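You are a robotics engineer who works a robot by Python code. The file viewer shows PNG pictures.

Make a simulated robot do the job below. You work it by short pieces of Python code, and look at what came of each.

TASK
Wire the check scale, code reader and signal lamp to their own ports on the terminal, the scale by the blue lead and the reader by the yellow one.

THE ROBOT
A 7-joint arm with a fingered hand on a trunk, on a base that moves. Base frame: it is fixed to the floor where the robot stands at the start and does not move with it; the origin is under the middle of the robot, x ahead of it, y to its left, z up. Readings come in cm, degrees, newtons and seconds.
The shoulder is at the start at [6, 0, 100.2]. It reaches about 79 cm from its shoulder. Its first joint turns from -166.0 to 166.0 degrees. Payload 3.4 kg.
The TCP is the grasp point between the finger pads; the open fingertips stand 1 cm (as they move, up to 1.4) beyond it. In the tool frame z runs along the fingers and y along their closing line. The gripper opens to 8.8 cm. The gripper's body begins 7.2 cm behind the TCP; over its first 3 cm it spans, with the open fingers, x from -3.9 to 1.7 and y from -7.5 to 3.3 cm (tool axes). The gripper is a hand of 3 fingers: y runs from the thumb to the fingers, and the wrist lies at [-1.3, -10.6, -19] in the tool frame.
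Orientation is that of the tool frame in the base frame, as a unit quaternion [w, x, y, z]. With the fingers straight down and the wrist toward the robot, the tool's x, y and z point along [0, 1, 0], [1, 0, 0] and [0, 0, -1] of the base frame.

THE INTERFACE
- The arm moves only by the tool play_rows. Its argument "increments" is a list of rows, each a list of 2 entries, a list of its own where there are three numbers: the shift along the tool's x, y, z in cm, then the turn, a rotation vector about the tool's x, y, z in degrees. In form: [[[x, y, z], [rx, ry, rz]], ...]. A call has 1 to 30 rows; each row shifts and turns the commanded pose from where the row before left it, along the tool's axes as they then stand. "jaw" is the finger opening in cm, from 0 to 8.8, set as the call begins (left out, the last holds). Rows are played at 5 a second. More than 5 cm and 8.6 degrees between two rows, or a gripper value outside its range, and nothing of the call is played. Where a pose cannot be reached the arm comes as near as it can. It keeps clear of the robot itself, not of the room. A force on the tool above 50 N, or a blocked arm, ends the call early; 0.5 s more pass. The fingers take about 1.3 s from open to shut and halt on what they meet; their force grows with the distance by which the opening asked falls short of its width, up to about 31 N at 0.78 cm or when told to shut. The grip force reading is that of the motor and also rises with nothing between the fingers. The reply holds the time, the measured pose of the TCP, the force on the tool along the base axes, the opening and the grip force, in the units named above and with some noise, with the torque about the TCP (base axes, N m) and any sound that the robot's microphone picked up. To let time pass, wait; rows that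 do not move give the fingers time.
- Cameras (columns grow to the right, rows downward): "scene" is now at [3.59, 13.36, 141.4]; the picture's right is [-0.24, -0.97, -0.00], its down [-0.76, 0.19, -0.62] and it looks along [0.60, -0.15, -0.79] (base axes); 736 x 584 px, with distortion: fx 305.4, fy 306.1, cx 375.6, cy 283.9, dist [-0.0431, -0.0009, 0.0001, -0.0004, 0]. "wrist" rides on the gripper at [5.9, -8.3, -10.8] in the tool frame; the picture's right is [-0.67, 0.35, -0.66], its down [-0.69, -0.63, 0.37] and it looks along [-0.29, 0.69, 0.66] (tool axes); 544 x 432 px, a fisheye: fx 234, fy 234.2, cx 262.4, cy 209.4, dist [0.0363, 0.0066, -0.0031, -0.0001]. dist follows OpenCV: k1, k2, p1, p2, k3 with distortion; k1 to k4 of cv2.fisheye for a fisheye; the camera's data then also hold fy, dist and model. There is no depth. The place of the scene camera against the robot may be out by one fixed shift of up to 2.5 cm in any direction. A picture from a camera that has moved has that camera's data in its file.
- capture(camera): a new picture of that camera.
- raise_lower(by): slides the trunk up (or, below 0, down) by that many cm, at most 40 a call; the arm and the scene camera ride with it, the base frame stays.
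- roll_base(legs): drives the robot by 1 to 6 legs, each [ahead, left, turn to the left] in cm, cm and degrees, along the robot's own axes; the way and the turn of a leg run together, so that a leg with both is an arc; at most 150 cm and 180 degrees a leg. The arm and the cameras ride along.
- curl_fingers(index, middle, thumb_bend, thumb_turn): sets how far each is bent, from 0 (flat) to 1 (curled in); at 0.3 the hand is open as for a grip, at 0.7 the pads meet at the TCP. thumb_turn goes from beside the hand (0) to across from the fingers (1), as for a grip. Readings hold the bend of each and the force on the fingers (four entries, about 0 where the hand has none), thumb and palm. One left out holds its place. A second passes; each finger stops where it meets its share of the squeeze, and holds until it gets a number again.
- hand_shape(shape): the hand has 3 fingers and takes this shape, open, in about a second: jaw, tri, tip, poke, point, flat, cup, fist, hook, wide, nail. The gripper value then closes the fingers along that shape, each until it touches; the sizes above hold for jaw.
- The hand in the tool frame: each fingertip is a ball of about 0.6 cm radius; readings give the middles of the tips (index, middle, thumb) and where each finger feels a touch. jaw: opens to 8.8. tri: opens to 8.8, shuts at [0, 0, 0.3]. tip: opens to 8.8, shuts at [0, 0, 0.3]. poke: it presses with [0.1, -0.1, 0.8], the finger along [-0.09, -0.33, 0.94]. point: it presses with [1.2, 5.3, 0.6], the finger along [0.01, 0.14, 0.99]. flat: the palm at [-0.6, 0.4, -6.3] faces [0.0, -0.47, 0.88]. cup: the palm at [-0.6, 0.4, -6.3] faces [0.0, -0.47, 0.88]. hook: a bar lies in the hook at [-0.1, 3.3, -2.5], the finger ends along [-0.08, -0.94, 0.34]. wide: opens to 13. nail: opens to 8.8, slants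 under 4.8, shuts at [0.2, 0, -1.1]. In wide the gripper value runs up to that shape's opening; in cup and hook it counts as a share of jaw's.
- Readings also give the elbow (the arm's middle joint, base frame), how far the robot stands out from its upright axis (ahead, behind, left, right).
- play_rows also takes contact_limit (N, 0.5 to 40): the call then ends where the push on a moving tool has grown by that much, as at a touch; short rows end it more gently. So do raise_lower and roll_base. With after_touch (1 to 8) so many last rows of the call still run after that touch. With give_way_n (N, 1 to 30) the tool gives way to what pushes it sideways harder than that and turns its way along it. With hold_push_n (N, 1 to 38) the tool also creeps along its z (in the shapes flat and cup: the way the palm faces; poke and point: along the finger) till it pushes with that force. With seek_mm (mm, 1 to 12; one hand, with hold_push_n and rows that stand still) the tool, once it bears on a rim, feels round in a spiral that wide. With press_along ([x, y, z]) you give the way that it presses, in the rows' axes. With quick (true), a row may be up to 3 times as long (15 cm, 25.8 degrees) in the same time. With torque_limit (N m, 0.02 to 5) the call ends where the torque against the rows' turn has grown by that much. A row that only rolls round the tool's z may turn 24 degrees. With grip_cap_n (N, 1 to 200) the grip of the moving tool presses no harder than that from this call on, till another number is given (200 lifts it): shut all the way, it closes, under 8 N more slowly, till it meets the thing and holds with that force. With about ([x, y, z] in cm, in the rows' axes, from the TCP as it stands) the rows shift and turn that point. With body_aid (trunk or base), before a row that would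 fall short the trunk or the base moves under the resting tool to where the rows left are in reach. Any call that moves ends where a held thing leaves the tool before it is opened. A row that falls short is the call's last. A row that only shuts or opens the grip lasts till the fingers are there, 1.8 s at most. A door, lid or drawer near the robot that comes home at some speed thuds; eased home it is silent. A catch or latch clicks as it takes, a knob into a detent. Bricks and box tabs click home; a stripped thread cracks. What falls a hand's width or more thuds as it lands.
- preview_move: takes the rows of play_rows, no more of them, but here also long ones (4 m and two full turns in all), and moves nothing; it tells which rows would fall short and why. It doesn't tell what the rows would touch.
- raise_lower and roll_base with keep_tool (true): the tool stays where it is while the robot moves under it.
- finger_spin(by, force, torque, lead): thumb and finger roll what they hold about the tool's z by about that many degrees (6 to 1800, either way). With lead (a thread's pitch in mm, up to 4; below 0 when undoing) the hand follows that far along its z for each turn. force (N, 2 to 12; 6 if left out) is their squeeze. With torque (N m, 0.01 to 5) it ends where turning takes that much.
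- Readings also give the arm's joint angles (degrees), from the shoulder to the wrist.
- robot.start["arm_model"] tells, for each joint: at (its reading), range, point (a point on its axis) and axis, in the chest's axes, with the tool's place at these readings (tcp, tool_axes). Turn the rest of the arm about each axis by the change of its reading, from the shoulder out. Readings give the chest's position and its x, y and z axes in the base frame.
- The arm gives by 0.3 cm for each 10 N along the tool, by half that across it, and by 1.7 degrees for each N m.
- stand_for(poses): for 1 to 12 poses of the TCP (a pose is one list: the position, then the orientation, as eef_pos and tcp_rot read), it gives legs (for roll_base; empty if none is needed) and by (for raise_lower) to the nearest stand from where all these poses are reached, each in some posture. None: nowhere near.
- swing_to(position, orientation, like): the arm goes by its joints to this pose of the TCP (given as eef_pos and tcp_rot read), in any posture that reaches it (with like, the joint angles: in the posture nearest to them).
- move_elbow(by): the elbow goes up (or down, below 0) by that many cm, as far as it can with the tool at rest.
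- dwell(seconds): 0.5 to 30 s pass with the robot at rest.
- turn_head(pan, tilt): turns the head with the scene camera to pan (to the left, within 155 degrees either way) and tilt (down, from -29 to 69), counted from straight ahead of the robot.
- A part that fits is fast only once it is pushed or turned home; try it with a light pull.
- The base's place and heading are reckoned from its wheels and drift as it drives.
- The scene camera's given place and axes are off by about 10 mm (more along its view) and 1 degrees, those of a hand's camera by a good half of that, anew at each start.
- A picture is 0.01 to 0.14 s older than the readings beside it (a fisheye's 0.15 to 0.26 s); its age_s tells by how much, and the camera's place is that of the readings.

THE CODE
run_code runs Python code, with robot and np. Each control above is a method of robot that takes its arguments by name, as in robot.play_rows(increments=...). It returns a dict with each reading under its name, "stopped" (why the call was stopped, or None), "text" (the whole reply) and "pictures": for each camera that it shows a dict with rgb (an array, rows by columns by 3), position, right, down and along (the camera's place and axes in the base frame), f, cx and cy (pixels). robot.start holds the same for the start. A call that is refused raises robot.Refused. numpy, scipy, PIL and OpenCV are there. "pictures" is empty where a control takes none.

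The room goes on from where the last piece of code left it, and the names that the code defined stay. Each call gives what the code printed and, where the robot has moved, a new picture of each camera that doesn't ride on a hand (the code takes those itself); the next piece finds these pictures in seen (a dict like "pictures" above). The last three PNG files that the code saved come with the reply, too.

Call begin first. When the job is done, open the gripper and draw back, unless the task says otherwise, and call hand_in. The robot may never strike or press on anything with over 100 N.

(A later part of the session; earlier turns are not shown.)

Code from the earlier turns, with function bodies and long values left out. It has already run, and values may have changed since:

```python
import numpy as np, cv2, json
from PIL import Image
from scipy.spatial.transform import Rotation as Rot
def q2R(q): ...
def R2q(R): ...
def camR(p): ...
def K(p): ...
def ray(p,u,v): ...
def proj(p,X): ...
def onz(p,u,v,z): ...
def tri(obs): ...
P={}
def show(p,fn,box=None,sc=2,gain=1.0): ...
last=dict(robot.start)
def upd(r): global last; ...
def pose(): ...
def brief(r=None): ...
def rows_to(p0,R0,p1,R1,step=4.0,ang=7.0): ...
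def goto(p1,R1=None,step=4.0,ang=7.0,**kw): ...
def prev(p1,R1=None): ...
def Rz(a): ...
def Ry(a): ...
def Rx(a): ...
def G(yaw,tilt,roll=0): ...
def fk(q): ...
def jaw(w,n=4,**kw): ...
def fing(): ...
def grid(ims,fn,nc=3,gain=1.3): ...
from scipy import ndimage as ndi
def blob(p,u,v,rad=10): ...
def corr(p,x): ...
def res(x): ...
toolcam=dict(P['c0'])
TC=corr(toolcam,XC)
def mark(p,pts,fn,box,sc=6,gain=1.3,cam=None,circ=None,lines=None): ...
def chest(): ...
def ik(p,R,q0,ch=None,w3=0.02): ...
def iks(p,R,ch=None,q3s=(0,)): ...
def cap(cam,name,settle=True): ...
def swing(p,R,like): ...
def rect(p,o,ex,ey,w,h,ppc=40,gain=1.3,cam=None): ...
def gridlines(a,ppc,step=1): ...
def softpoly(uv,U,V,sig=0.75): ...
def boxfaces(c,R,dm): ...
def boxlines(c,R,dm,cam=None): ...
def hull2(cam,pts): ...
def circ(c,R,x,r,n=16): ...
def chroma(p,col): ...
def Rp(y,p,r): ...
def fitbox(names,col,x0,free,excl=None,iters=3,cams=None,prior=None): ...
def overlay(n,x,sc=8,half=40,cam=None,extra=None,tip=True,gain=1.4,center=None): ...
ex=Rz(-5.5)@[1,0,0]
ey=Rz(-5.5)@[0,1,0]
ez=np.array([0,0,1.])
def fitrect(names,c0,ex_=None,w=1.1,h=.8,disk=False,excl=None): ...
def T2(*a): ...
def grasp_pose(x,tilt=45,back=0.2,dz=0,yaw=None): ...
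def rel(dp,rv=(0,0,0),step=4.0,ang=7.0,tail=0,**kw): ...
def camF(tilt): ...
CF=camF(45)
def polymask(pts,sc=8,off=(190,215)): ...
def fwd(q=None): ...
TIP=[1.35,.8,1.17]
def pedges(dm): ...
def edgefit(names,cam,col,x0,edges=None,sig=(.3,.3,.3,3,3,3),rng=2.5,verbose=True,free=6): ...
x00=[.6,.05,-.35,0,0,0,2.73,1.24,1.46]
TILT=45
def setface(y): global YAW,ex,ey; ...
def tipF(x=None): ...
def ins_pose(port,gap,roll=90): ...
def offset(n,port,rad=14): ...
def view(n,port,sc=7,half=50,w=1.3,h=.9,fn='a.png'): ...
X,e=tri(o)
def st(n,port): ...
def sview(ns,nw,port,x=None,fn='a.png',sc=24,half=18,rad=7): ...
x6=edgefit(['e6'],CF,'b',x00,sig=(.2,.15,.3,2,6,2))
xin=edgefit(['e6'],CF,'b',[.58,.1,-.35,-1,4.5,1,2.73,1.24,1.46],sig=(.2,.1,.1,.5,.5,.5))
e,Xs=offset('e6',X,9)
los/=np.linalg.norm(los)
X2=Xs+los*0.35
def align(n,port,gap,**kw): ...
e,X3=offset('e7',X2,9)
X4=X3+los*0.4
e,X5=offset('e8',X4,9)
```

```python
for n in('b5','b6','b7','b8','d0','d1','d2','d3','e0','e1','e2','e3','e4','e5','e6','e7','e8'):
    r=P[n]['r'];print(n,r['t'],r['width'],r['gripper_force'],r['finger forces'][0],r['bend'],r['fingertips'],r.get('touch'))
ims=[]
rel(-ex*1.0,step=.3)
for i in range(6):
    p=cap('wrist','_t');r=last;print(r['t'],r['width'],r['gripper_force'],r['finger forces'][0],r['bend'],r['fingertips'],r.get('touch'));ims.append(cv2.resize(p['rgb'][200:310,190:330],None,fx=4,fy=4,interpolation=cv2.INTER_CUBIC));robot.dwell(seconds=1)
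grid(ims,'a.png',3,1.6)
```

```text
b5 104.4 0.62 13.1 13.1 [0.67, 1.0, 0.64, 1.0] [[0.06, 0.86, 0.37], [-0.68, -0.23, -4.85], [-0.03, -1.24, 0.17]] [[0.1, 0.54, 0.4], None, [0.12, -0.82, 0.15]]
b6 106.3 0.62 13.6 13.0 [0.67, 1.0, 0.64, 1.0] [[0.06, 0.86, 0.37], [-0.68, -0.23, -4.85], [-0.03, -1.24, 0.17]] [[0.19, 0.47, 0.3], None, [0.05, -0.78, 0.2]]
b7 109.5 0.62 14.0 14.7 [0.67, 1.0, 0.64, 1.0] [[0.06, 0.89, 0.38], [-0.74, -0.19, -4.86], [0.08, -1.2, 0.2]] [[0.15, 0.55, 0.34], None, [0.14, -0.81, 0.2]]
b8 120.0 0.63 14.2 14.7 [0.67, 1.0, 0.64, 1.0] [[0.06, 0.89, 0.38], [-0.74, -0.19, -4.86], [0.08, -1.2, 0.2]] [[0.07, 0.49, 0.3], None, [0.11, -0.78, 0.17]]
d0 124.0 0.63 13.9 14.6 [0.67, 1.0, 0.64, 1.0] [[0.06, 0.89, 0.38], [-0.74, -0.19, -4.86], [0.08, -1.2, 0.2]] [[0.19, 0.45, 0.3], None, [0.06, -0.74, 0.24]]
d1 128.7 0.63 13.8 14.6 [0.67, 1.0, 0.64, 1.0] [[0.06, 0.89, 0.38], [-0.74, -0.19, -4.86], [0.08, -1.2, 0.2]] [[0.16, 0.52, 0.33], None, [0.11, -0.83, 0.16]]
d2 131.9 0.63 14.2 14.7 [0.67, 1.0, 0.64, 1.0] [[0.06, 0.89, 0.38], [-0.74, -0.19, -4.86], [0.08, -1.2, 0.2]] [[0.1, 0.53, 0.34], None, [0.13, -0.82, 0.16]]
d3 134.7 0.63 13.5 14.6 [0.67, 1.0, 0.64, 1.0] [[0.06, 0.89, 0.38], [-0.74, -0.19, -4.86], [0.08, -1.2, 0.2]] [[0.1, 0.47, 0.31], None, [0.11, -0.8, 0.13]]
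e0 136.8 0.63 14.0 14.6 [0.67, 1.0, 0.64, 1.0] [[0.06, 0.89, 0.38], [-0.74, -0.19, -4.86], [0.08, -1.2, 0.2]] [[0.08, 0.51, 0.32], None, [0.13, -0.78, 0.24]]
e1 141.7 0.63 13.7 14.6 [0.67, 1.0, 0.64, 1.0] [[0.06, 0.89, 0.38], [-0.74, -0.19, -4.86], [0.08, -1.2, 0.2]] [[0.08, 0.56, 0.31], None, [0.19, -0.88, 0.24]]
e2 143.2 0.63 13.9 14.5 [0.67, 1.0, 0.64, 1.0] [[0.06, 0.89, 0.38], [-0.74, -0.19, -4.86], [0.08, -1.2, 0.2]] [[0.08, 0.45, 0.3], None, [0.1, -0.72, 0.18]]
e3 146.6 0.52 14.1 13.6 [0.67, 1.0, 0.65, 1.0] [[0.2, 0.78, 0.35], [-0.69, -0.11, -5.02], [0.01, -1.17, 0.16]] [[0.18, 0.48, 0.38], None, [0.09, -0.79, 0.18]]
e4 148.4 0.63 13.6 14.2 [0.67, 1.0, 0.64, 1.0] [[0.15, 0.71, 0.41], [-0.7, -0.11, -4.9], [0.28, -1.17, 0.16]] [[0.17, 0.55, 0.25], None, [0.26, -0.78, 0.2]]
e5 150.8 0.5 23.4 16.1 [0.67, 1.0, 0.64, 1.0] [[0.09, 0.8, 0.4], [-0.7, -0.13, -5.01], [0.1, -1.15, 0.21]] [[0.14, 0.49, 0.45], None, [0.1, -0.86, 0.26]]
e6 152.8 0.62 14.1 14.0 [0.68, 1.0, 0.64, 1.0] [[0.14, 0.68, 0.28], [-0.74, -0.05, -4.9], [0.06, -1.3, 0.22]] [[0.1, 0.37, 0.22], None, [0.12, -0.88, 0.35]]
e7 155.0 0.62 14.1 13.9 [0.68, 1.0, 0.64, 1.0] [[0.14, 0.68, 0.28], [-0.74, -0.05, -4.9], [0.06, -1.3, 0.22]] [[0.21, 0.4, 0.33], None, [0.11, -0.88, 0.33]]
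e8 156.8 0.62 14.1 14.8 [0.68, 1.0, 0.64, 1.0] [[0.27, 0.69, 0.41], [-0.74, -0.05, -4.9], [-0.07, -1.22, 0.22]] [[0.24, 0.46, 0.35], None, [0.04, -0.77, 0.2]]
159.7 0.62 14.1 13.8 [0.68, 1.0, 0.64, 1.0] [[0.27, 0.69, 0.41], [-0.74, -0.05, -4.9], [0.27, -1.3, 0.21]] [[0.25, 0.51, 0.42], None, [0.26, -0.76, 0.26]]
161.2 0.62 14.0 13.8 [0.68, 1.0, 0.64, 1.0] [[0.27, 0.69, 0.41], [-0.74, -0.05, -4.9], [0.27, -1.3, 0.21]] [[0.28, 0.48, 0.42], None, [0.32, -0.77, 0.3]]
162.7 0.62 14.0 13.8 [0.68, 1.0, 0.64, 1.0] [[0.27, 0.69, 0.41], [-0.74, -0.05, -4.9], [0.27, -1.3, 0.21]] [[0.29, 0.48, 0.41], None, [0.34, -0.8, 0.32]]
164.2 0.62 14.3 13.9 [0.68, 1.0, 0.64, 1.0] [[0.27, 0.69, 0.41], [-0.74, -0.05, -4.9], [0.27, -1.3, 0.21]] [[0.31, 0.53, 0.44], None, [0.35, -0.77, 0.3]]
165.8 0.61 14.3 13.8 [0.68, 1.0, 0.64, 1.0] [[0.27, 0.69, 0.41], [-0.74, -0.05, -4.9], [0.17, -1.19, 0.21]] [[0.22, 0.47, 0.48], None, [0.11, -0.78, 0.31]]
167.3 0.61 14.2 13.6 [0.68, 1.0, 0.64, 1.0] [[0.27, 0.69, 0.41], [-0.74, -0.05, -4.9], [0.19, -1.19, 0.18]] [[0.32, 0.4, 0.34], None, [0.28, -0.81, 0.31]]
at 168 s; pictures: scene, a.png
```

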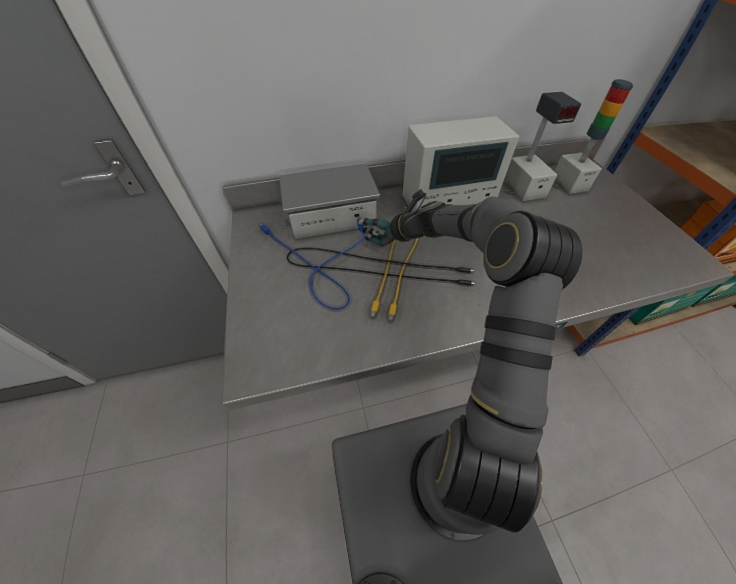

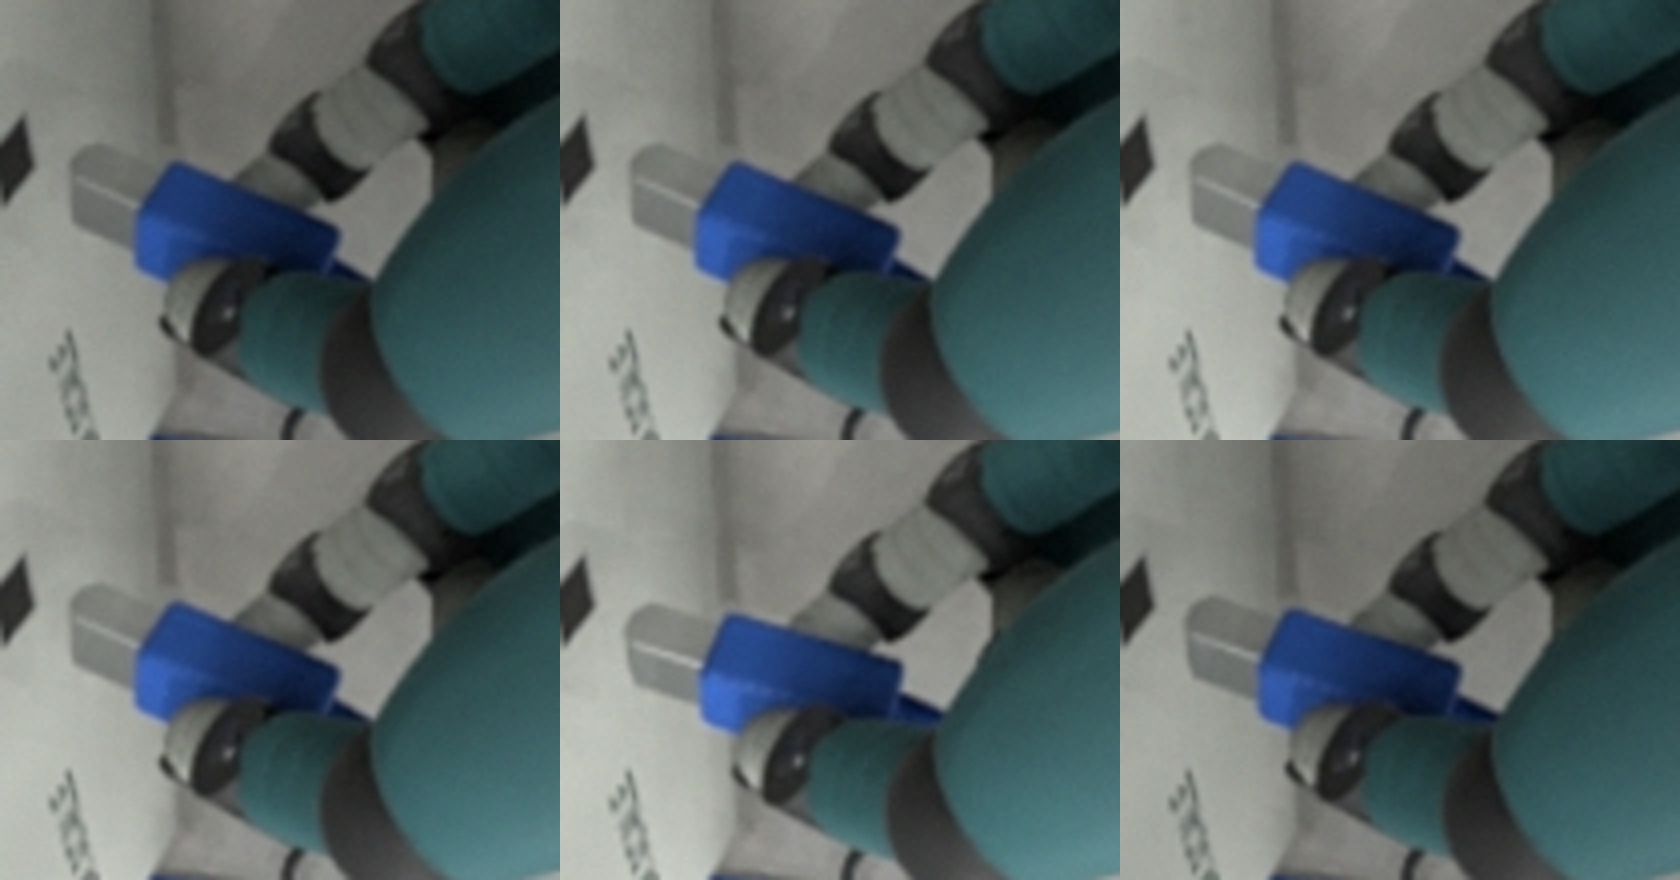

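```python
def watch(n=6,dt=1.0):
    for i in range(n):
        if dt>0.5: robot.dwell(seconds=dt-.5)
        p=cap('wrist','_t');r=last;c=chroma(p,'b')[225:275,215:260]>25
        print(r['t'],r['width'],r['gripper_force'],r['finger forces'][0],r['fingertips'][0],r['fingertips'][2],np.round(ndi.center_of_mass(c),2))
watch(8)
jaw(0,3,grip_cap_n=11);print('cap 11')
watch(10)
```

```text
169.5 0.62 14.0 13.3 [0.27, 0.69, 0.41] [0.47, -1.18, 0.21] [29.51 22.97]
170.5 0.62 14.1 13.3 [0.27, 0.69, 0.41] [0.47, -1.18, 0.21] [29.56 23.52]
171.6 0.61 13.7 13.1 [0.05, 0.7, 0.36] [0.45, -1.16, 0.26] [29.22 24.07]
172.7 0.62 13.8 13.8 [0.1, 0.82, 0.37] [0.01, -1.24, 0.15] [31.31 25.27]
173.9 0.62 14.6 13.7 [0.1, 0.82, 0.37] [0.01, -1.24, 0.15] [31.44 25.38]
174.9 0.62 14.0 13.6 [0.1, 0.82, 0.37] [0.01, -1.24, 0.15] [31.5  25.29]
176.1 0.61 13.9 13.5 [0.1, 0.82, 0.37] [-0.05, -1.17, 0.2] [34.02 26.44]
177.1 0.62 14.1 13.3 [0.16, 0.72, 0.39] [-0.04, -1.19, 0.22] [32.87 25.5 ]
cap 11
179.5 0.54 5.0 5.4 [0.06, 0.77, 0.4] [0.07, -1.34, 0.32] [32.26 25.27]
180.5 0.54 5.0 5.4 [0.06, 0.77, 0.4] [0.07, -1.34, 0.32] [32.28 25.41]
181.6 0.54 4.7 5.2 [0.06, 0.77, 0.4] [0.07, -1.34, 0.32] [32.24 25.04]
182.6 0.54 5.0 5.3 [0.06, 0.77, 0.4] [0.07, -1.34, 0.32] [32.35 25.72]
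183.6 0.54 4.4 5.2 [0.06, 0.77, 0.4] [0.05, -1.29, 0.2] [33.29 25.79]
184.8 0.54 4.7 5.3 [0.06, 0.77, 0.4] [0.05, -1.29, 0.2] [33.6  26.07]
185.9 0.57 5.3 5.2 [0.06, 0.77, 0.4] [0.06, -1.4, 0.18] [32.83 25.53]
186.9 0.57 4.9 5.2 [0.06, 0.77, 0.4] [0.06, -1.4, 0.18] [32.84 25.62]
187.9 0.57 5.0 5.1 [0.06, 0.77, 0.4] [0.06, -1.4, 0.18] [32.77 25.68]
188.9 0.57 5.6 5.2 [0.06, 0.77, 0.4] [0.06, -1.4, 0.18] [32.83 25.43]
at 189 s; pictures: scene
```

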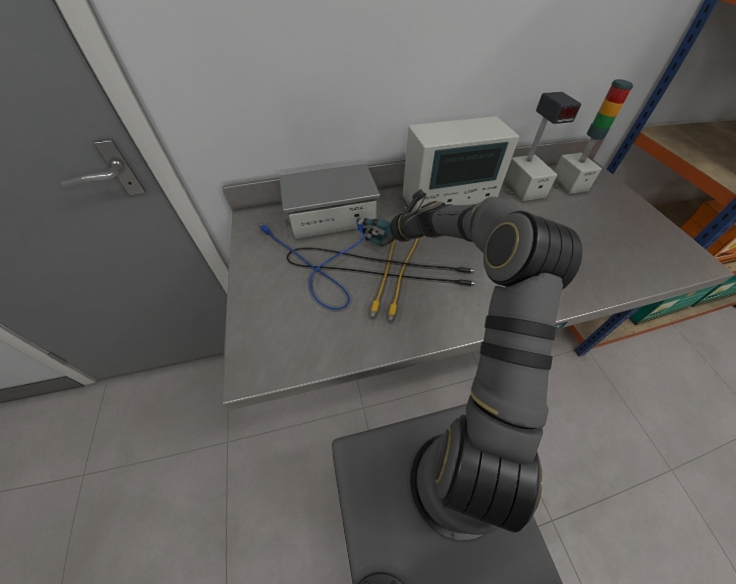

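```python
ims=[P['_t']['rgb']]
jaw(0.2,4,grip_cap_n=200);print('0.2')
watch(10);ims.append(P['_t']['rgb'])
grid([cv2.resize(a[200:310,190:330],None,fx=6,fy=6,interpolation=cv2.INTER_CUBIC) for a in ims],'a.png',2,1.6);print(last['text'])
```

```text
0.2
191.2 0.73 9.7 8.8 [0.1, 0.83, 0.26] [-0.06, -1.31, 0.17] [32.61 25.67]
192.2 0.72 9.5 9.1 [0.1, 0.83, 0.26] [0.02, -1.27, 0.19] [32.29 25.65]
193.2 0.72 9.0 9.2 [0.1, 0.83, 0.26] [0.02, -1.27, 0.19] [32.34 25.58]
194.2 0.72 8.9 9.2 [0.1, 0.83, 0.26] [0.02, -1.27, 0.19] [32.27 25.52]
195.2 0.72 8.7 9.2 [0.1, 0.83, 0.26] [0.02, -1.27, 0.19] [32.37 25.68]
196.3 0.72 9.4 9.2 [0.1, 0.83, 0.26] [0.02, -1.27, 0.19] [32.27 25.72]
197.3 0.72 8.9 9.2 [0.1, 0.83, 0.26] [0.02, -1.27, 0.19] [32.32 25.69]
198.3 0.72 8.9 9.2 [0.1, 0.83, 0.26] [0.02, -1.27, 0.19] [32.3  25.75]
199.3 0.72 9.6 9.3 [0.1, 0.83, 0.26] [0.02, -1.27, 0.19] [32.33 25.78]
200.4 0.6 7.0 7.4 [0.11, 0.77, 0.34] [-0.02, -1.2, 0.35] [32.15 25.36]
t: 200.4
eef_pos: [66.25, -20.08, 88.18]
tcp_rot: [-0.65, 0.654, -0.263, 0.283]
ft_force: [0.0, -0.5, 0.0]
mean force: [-0.24, -0.17, -0.14]
torque: [0.01, -0.02, 0.05]
width: 0.6
gripper_force: 7.0
shape: tip
bend: [0.66, 1.0, 0.65, 1.0]
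finger forces: [7.4, 0.0, 0.0, 0.0, 7.3, 0.0]
fingertips: [[0.11, 0.77, 0.34], [-0.66, -0.15, -4.91], [-0.02, -1.2, 0.35]]
touch: [[0.16, 0.46, 0.41], -, [0.17, -0.77, 0.32]]
joint angles: [33.1, 47.7, 27.6, 85.6, 50.8, 36.8, 72.9]
elbow: [24.9, -29.41, 115.1]
trunk travel left (down, up): [-47.0, 12.0]
robot x, y, heading: [1.64, -16.44, -5.1]
stands out: [66.1, 26.5, 27.8, 26.5]
chest position: [1.3, -16.94, 99.54]
chest axes: [[0.9958, -0.0915, 0.0], [0.0915, 0.9958, -0.0003], [0.0, 0.0003, 1.0]]
head pan, tilt: [-14.1, 51.8]
at 201 s; pictures: scene, a.png
```

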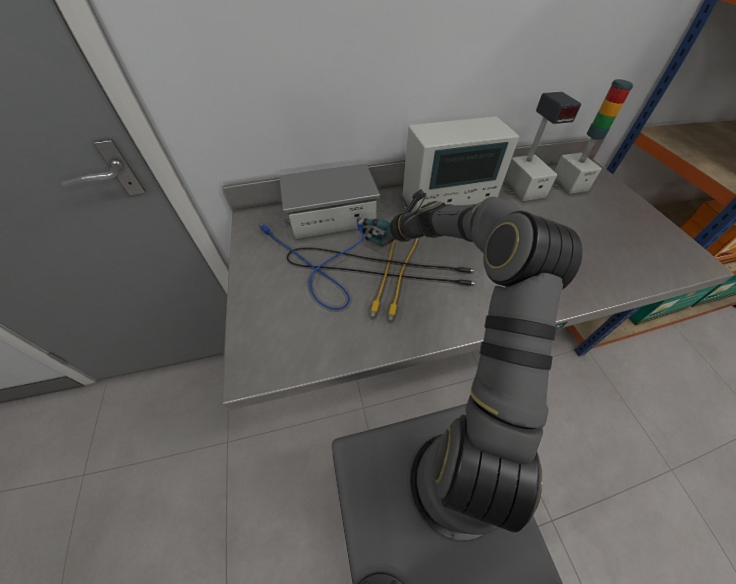

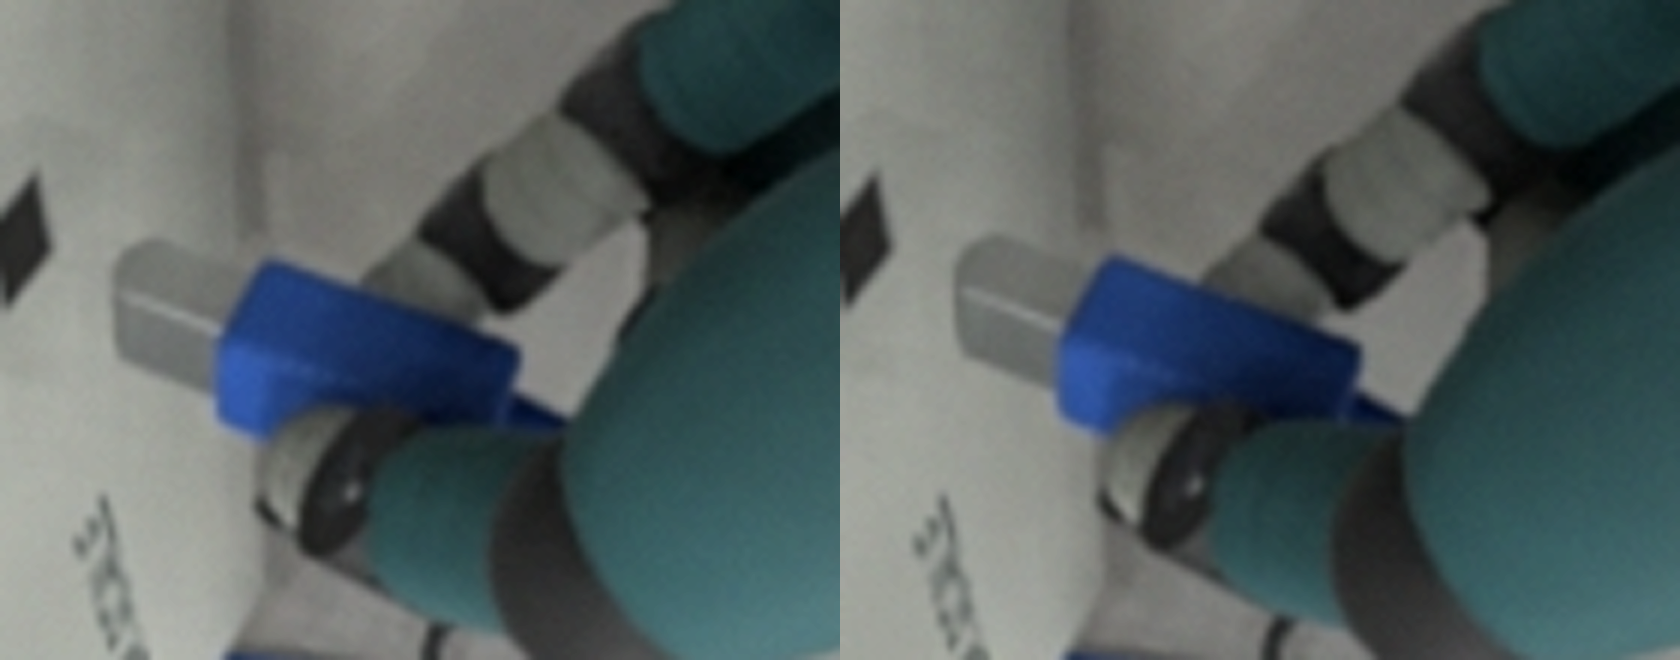

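```python
def cap(cam,name,settle=True):
    if settle: upd(robot.dwell(seconds=0.5))
    r=robot.capture(camera=cam);p=r['pictures'][cam]
    if cam=='wrist':
        Rt=camR(p)@camR(toolcam).T;tt=p['position']-Rt@toolcam['position']
        t2,R2=pose();tt=(tt+t2)/2;Rt=Rot.from_matrix([Rt,R2]).mean().as_matrix()
        p=dict(p);p['position']=tt+Rt@TC['position'];p['right'],p['down'],p['along']=(Rt@camR(TC)).T;p['tcp']=tt;p['Rt']=Rt
    p['r']=dict(last);P[name]=p;return p
def pedges(dm):
    L,W,H=np.array(dm)/2;l,w,h=TIP[0],TIP[1]/2,TIP[2]/2
    return [((L-.25,-W,H),(.3,-W,H),'c',1),((.3,-W,H),(-.6,-W,H),'c',.7),((L,-W+.15,H),(L,0,H),'c',1),((L,0,H),(L,W-.15,H),'c',1),((L,W,H-.2),(L,W,0),'c',1),((L,W,0),(L,W,-H+.25),'c',1),
     ((-L,-W,H-.1),(-L,-W,H-.6),'c',.5),((L-.15,W,-H),(L-.4,W,-H),'c',.5),((-.6,-W,H),(-L+.2,-W,H),'c',.5),
     ((L+.3,-w,h),(L+.9,-w,h),'l',.6),((L+.2,w,h),(L+.9,w,h),'l',.3),((L+.3,w,-h),(L+.9,w,-h),'l',.6)]
COL='b'
def refit(n,verbose=False):
    global xin
    x=xin.copy();x[1]=0.12;x[5]=0
    x1=edgefit([n],CF,COL,x,sig=(.3,.04,.3,8,8,2),rng=5,verbose=False)
    x1[1]=0.12;x1[5]=0
    x1=edgefit([n],CF,COL,x1,sig=(.3,.04,.3,6,6,2),rng=2,verbose=verbose);xin=x1
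    print('plug',xin[:6].round(2),'tip',tipF().round(2));return xin
XP=np.array([70.93,-20.15,88.3])
cap('wrist','f0');refit('f0');e,X5=offset('f0',XP,9);view('f0',X5,fn='b.png');cap('scene','f0s',False);sview('f0s','f0',X5)
```

```text
plug [ 0.51  0.12 -0.22  1.19  7.48 -0.29] tip [3.2  0.17 0.13]
port seen [ 70.92 -20.27  88.37] area 126 port-tip (along,left,up) [ 1.48  0.12 -0.08]
shift 3.04456001051949 4.295865161159497 13
px per cm left [[-3.63  0.59]] up [[-0.21 -3.  ]] along [[-0.75 -2.26]]
at 203 s; pictures: scene, b.png, a.png
```

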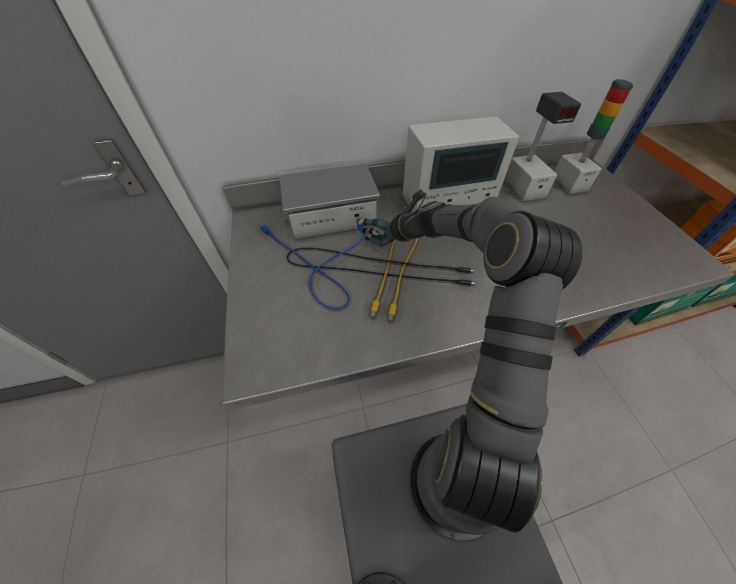

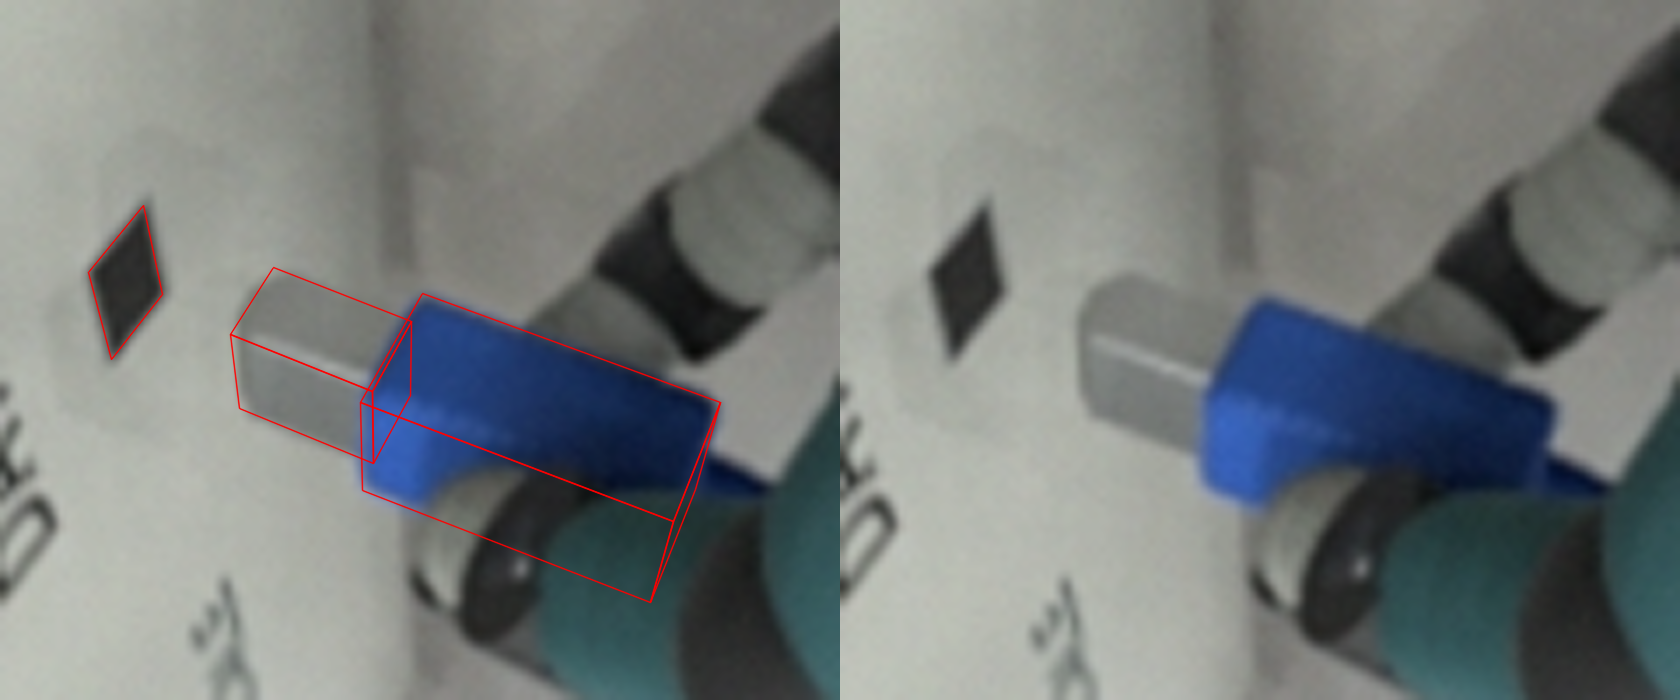

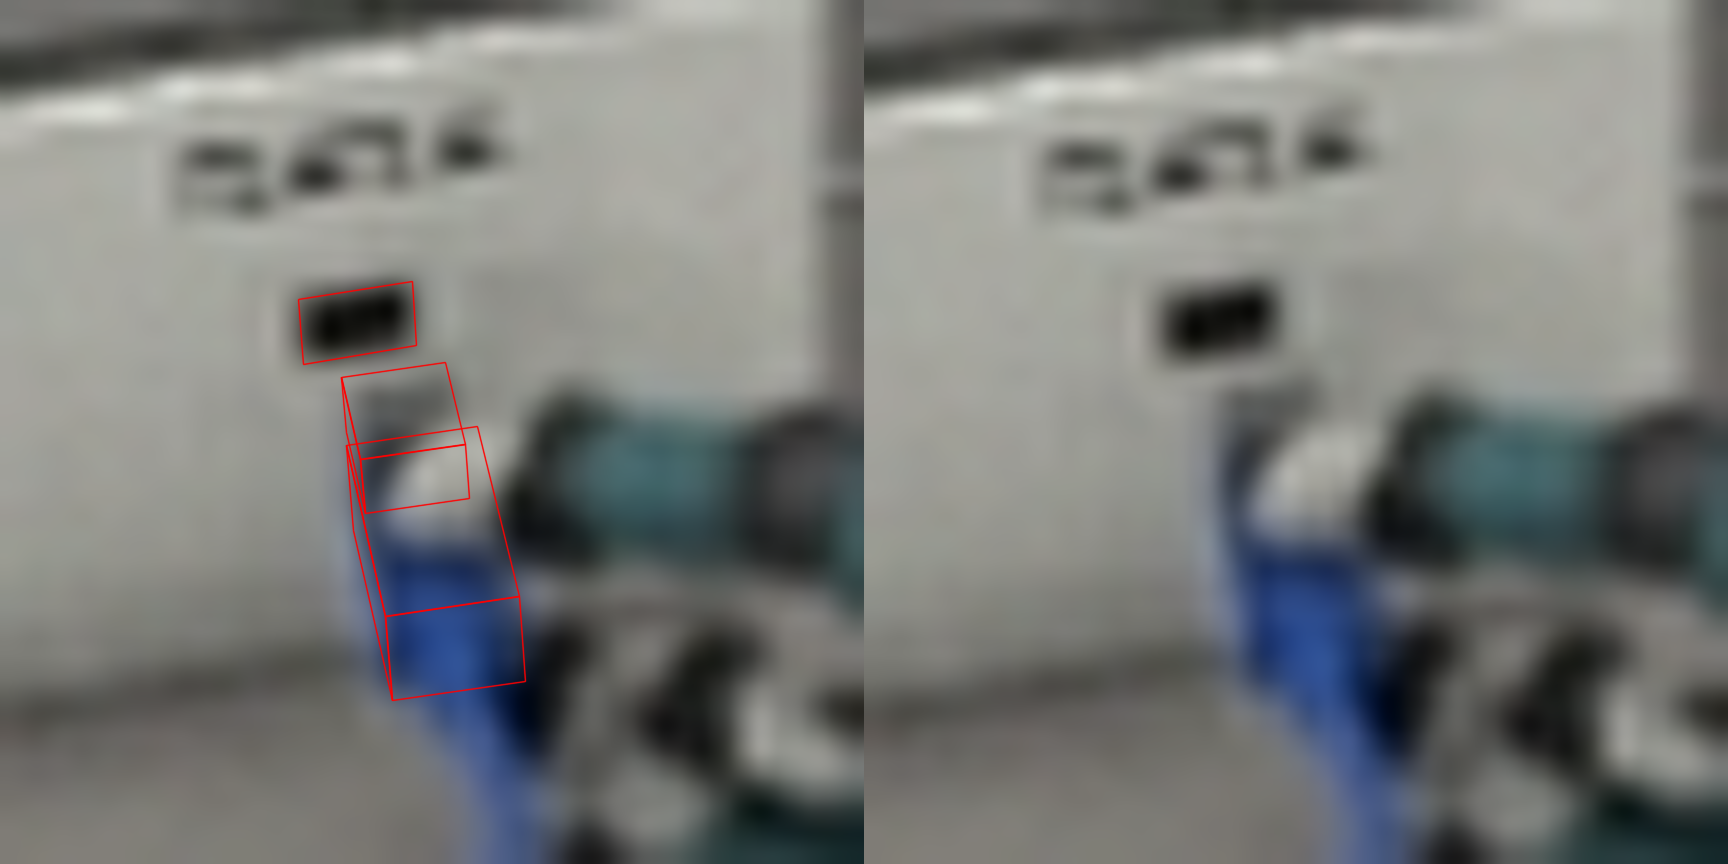

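```python
xin[3:6]=[0.5,6.5,0]
align('f0',X5,0.8,contact_limit=3)
st('f1',XP);refit('f1');e,X5=offset('f1',XP,9);view('f1',X5,fn='b.png');cap('scene','f1s',False);sview('f1s','f1',X5)
```

```text
move [ 0.67 -0.09  0.07] [0.9 1.9 2. ]
port-tip [ 0.9   0.06 -0.1 ] [ 0.89  0.05 -0.17] F(along,left,up) [-0.4 -0.1  0.3] T [0.0, -0.03, 0.0] grip [8.0, 0.1, 0.1, 0.0, 7.9, 0.0] None
plug [ 0.51  0.12 -0.21  1.13  7.74  0.46] tip [3.2  0.17 0.16]
port seen [ 70.93 -20.17  88.39] area 109 port-tip (along,left,up) [ 0.89  0.1  -0.04]
shift 3.8206944571068107 4.816832536351654 18
px per cm left [[-3.63  0.59]] up [[-0.21 -3.  ]] along [[-0.75 -2.26]]
at 204 s; pictures: scene, b.png, a.png
```

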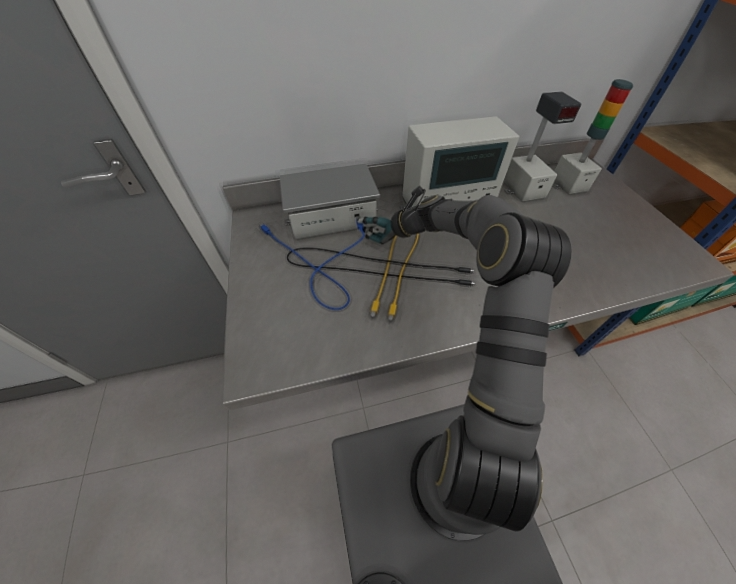

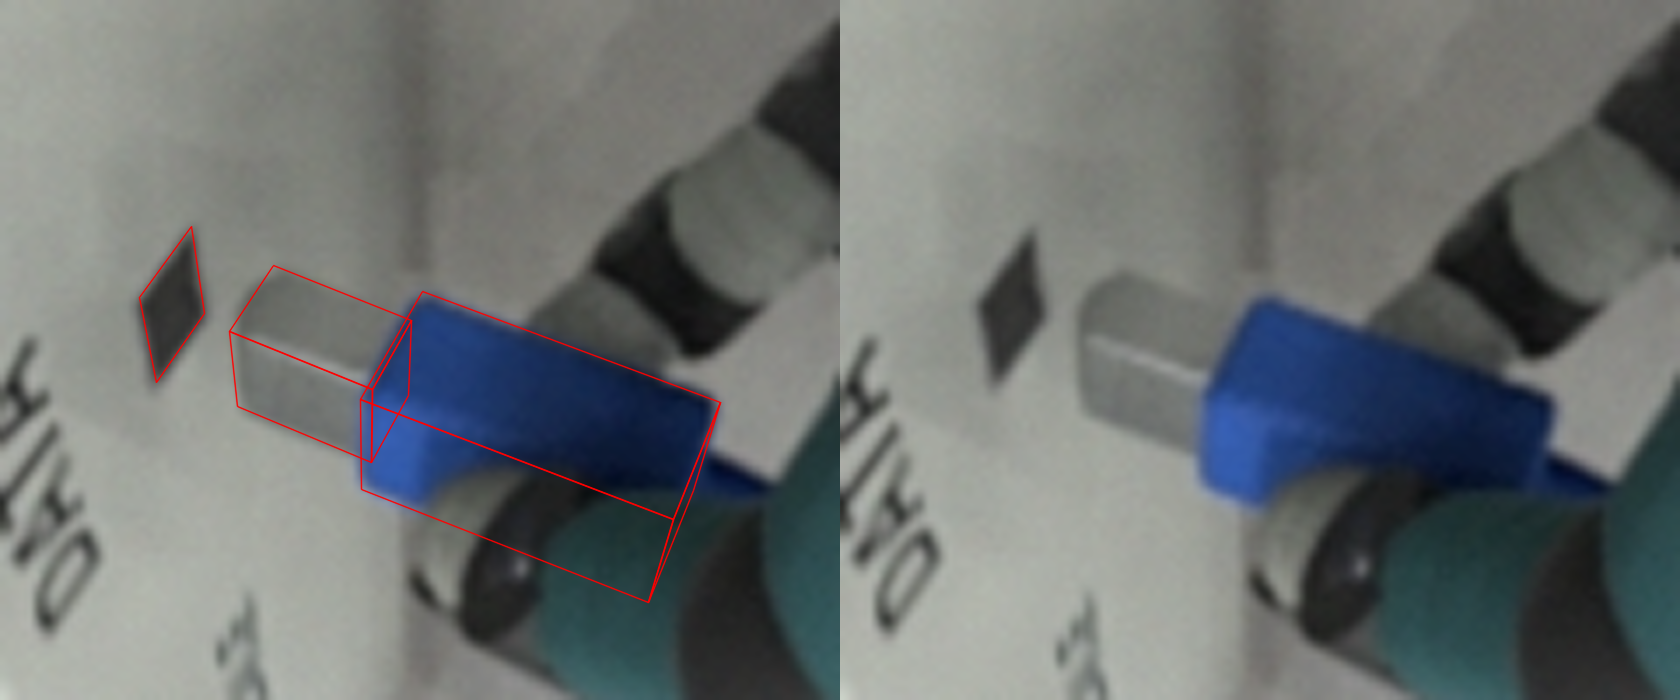

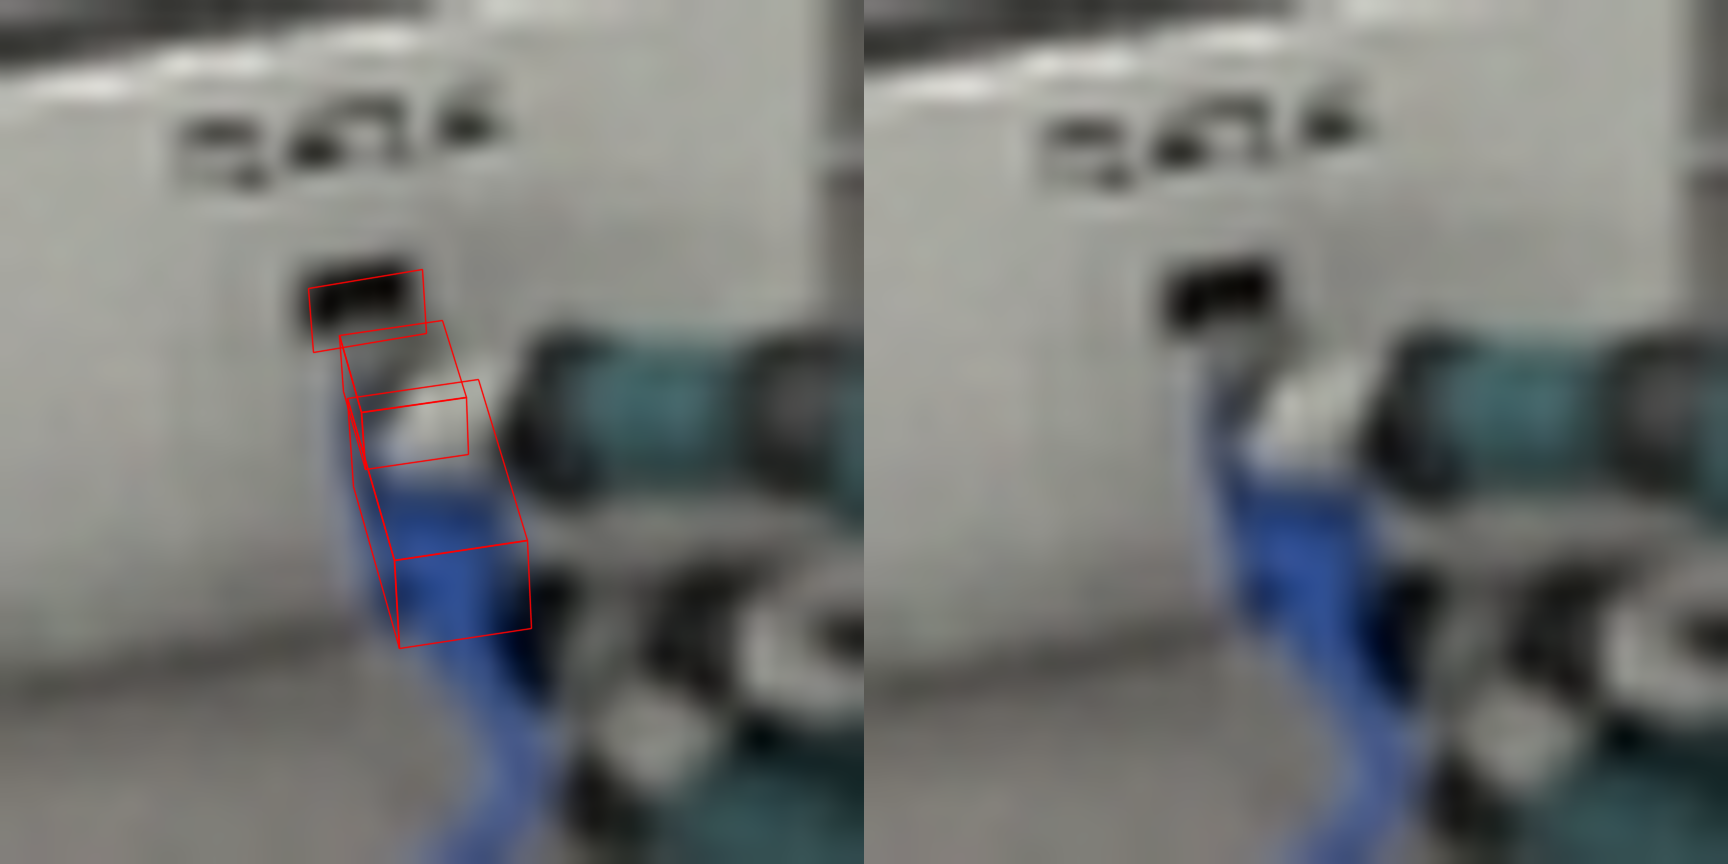

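```python
r=rel(ex*1.7+ey*.03,step=.1,contact_limit=3);st('f2',XP);refit('f2');view('f2',X5,fn='b.png')
```

```text
STOP stopped in row 12: the force on the tool changed by as much as was asked; the commanded pose now lies on the row's line, as far along as the tool got
port-tip [ 0.05  0.08 -0.2 ] [ 0.01  0.06 -0.21] F(along,left,up) [-1.6  0.4  0.5] T [-0.02, 0.02, -0.02] grip [8.0, 0.0, 0.0, 0.1, 7.8, 0.0] None
plug [ 0.51  0.12 -0.24 -0.06 10.72  0.51] tip [3.18 0.12 0.27]
at 208 s; pictures: scene, b.png
```

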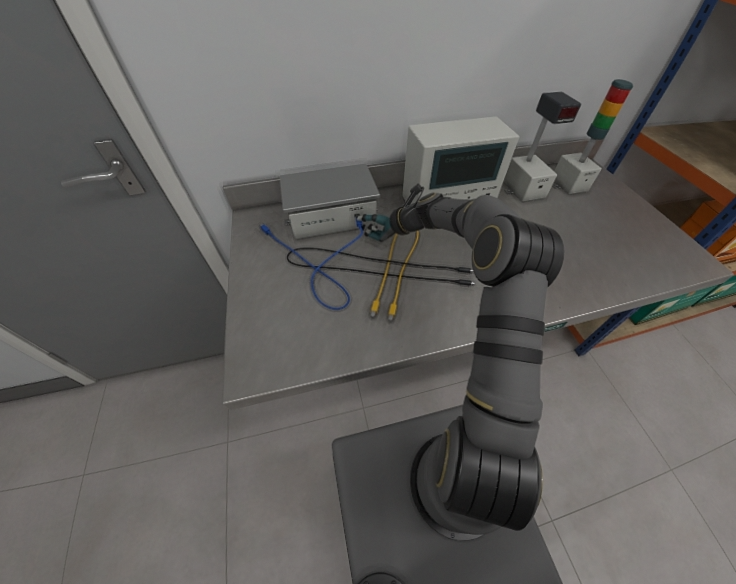

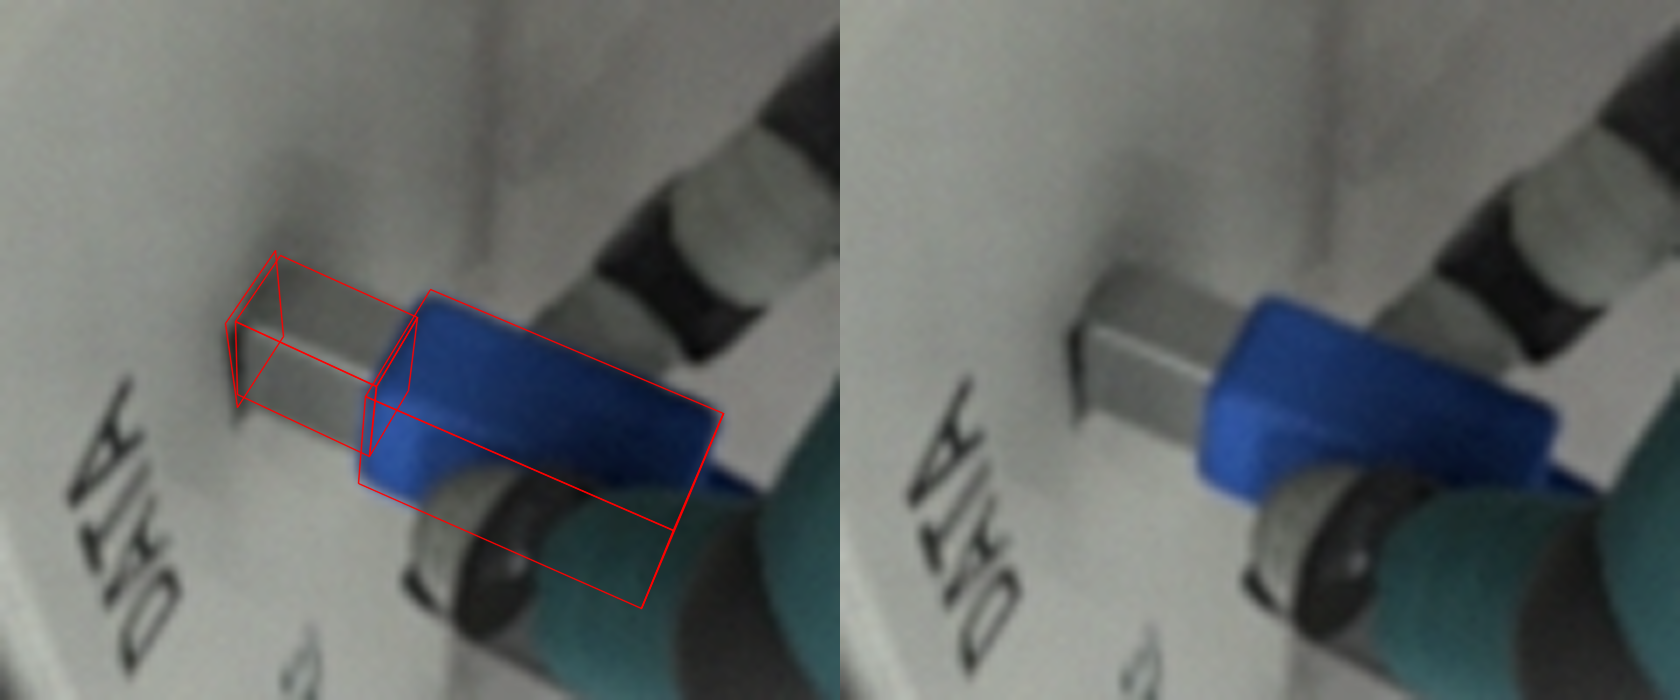

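```python
def zoom(n,box=(192,222,252,282),sc=12,gain=2.0):
    a=np.clip(P[n]['rgb'].astype(float)*gain,0,255).astype(np.uint8)[box[1]:box[3],box[0]:box[2]];return cv2.resize(a,None,fx=sc,fy=sc,interpolation=cv2.INTER_CUBIC)
rel(-ex*.9,step=.3)
st('f3',XP);refit('f3');e,X5=offset('f3',XP,9)
xin[3:6]=[xin[3]*.5,xin[4]-1,0]
align('f3',X5+ez*.1+ey*.03,0.7,contact_limit=3)
st('f4',XP);refit('f4');e,X5=offset('f4',XP,9);view('f4',X5,fn='b.png')
grid([zoom('f2'),zoom('f4')],'a.png',2,1)
```

```text
port-tip [ 0.95  0.23 -0.17] [ 0.99  0.24 -0.09] F(along,left,up) [-0.1 -0.4 -0. ] T [0.03, 0.04, 0.02] grip [9.6, 0.0, 0.1, 0.0, 9.3, 0.0] None
plug [ 0.53  0.12 -0.16 -3.34 10.04  0.28] tip [ 3.19 -0.03  0.31]
port seen [ 70.93 -20.21  88.41] area 113 port-tip (along,left,up) [0.92 0.21 0.09]
move [ 0.23  0.04 -0.  ] [ 0.4 -2.1  2.4]
port-tip [ 0.73  0.03 -0.07] [ 0.79 -0.01 -0.14] F(along,left,up) [ 0.3  0.1 -0.5] T [0.02, 0.0, -0.03] grip [7.8, 0.1, 0.0, 0.0, 7.5, 0.0] None
plug [ 0.53  0.13 -0.2  -1.38 10.54  0.32] tip [3.19 0.06 0.29]
port seen [ 70.95 -19.93  88.21] area 105 port-tip (along,left,up) [ 0.74  0.28 -0.18]
at 212 s; pictures: scene, b.png, a.png
```

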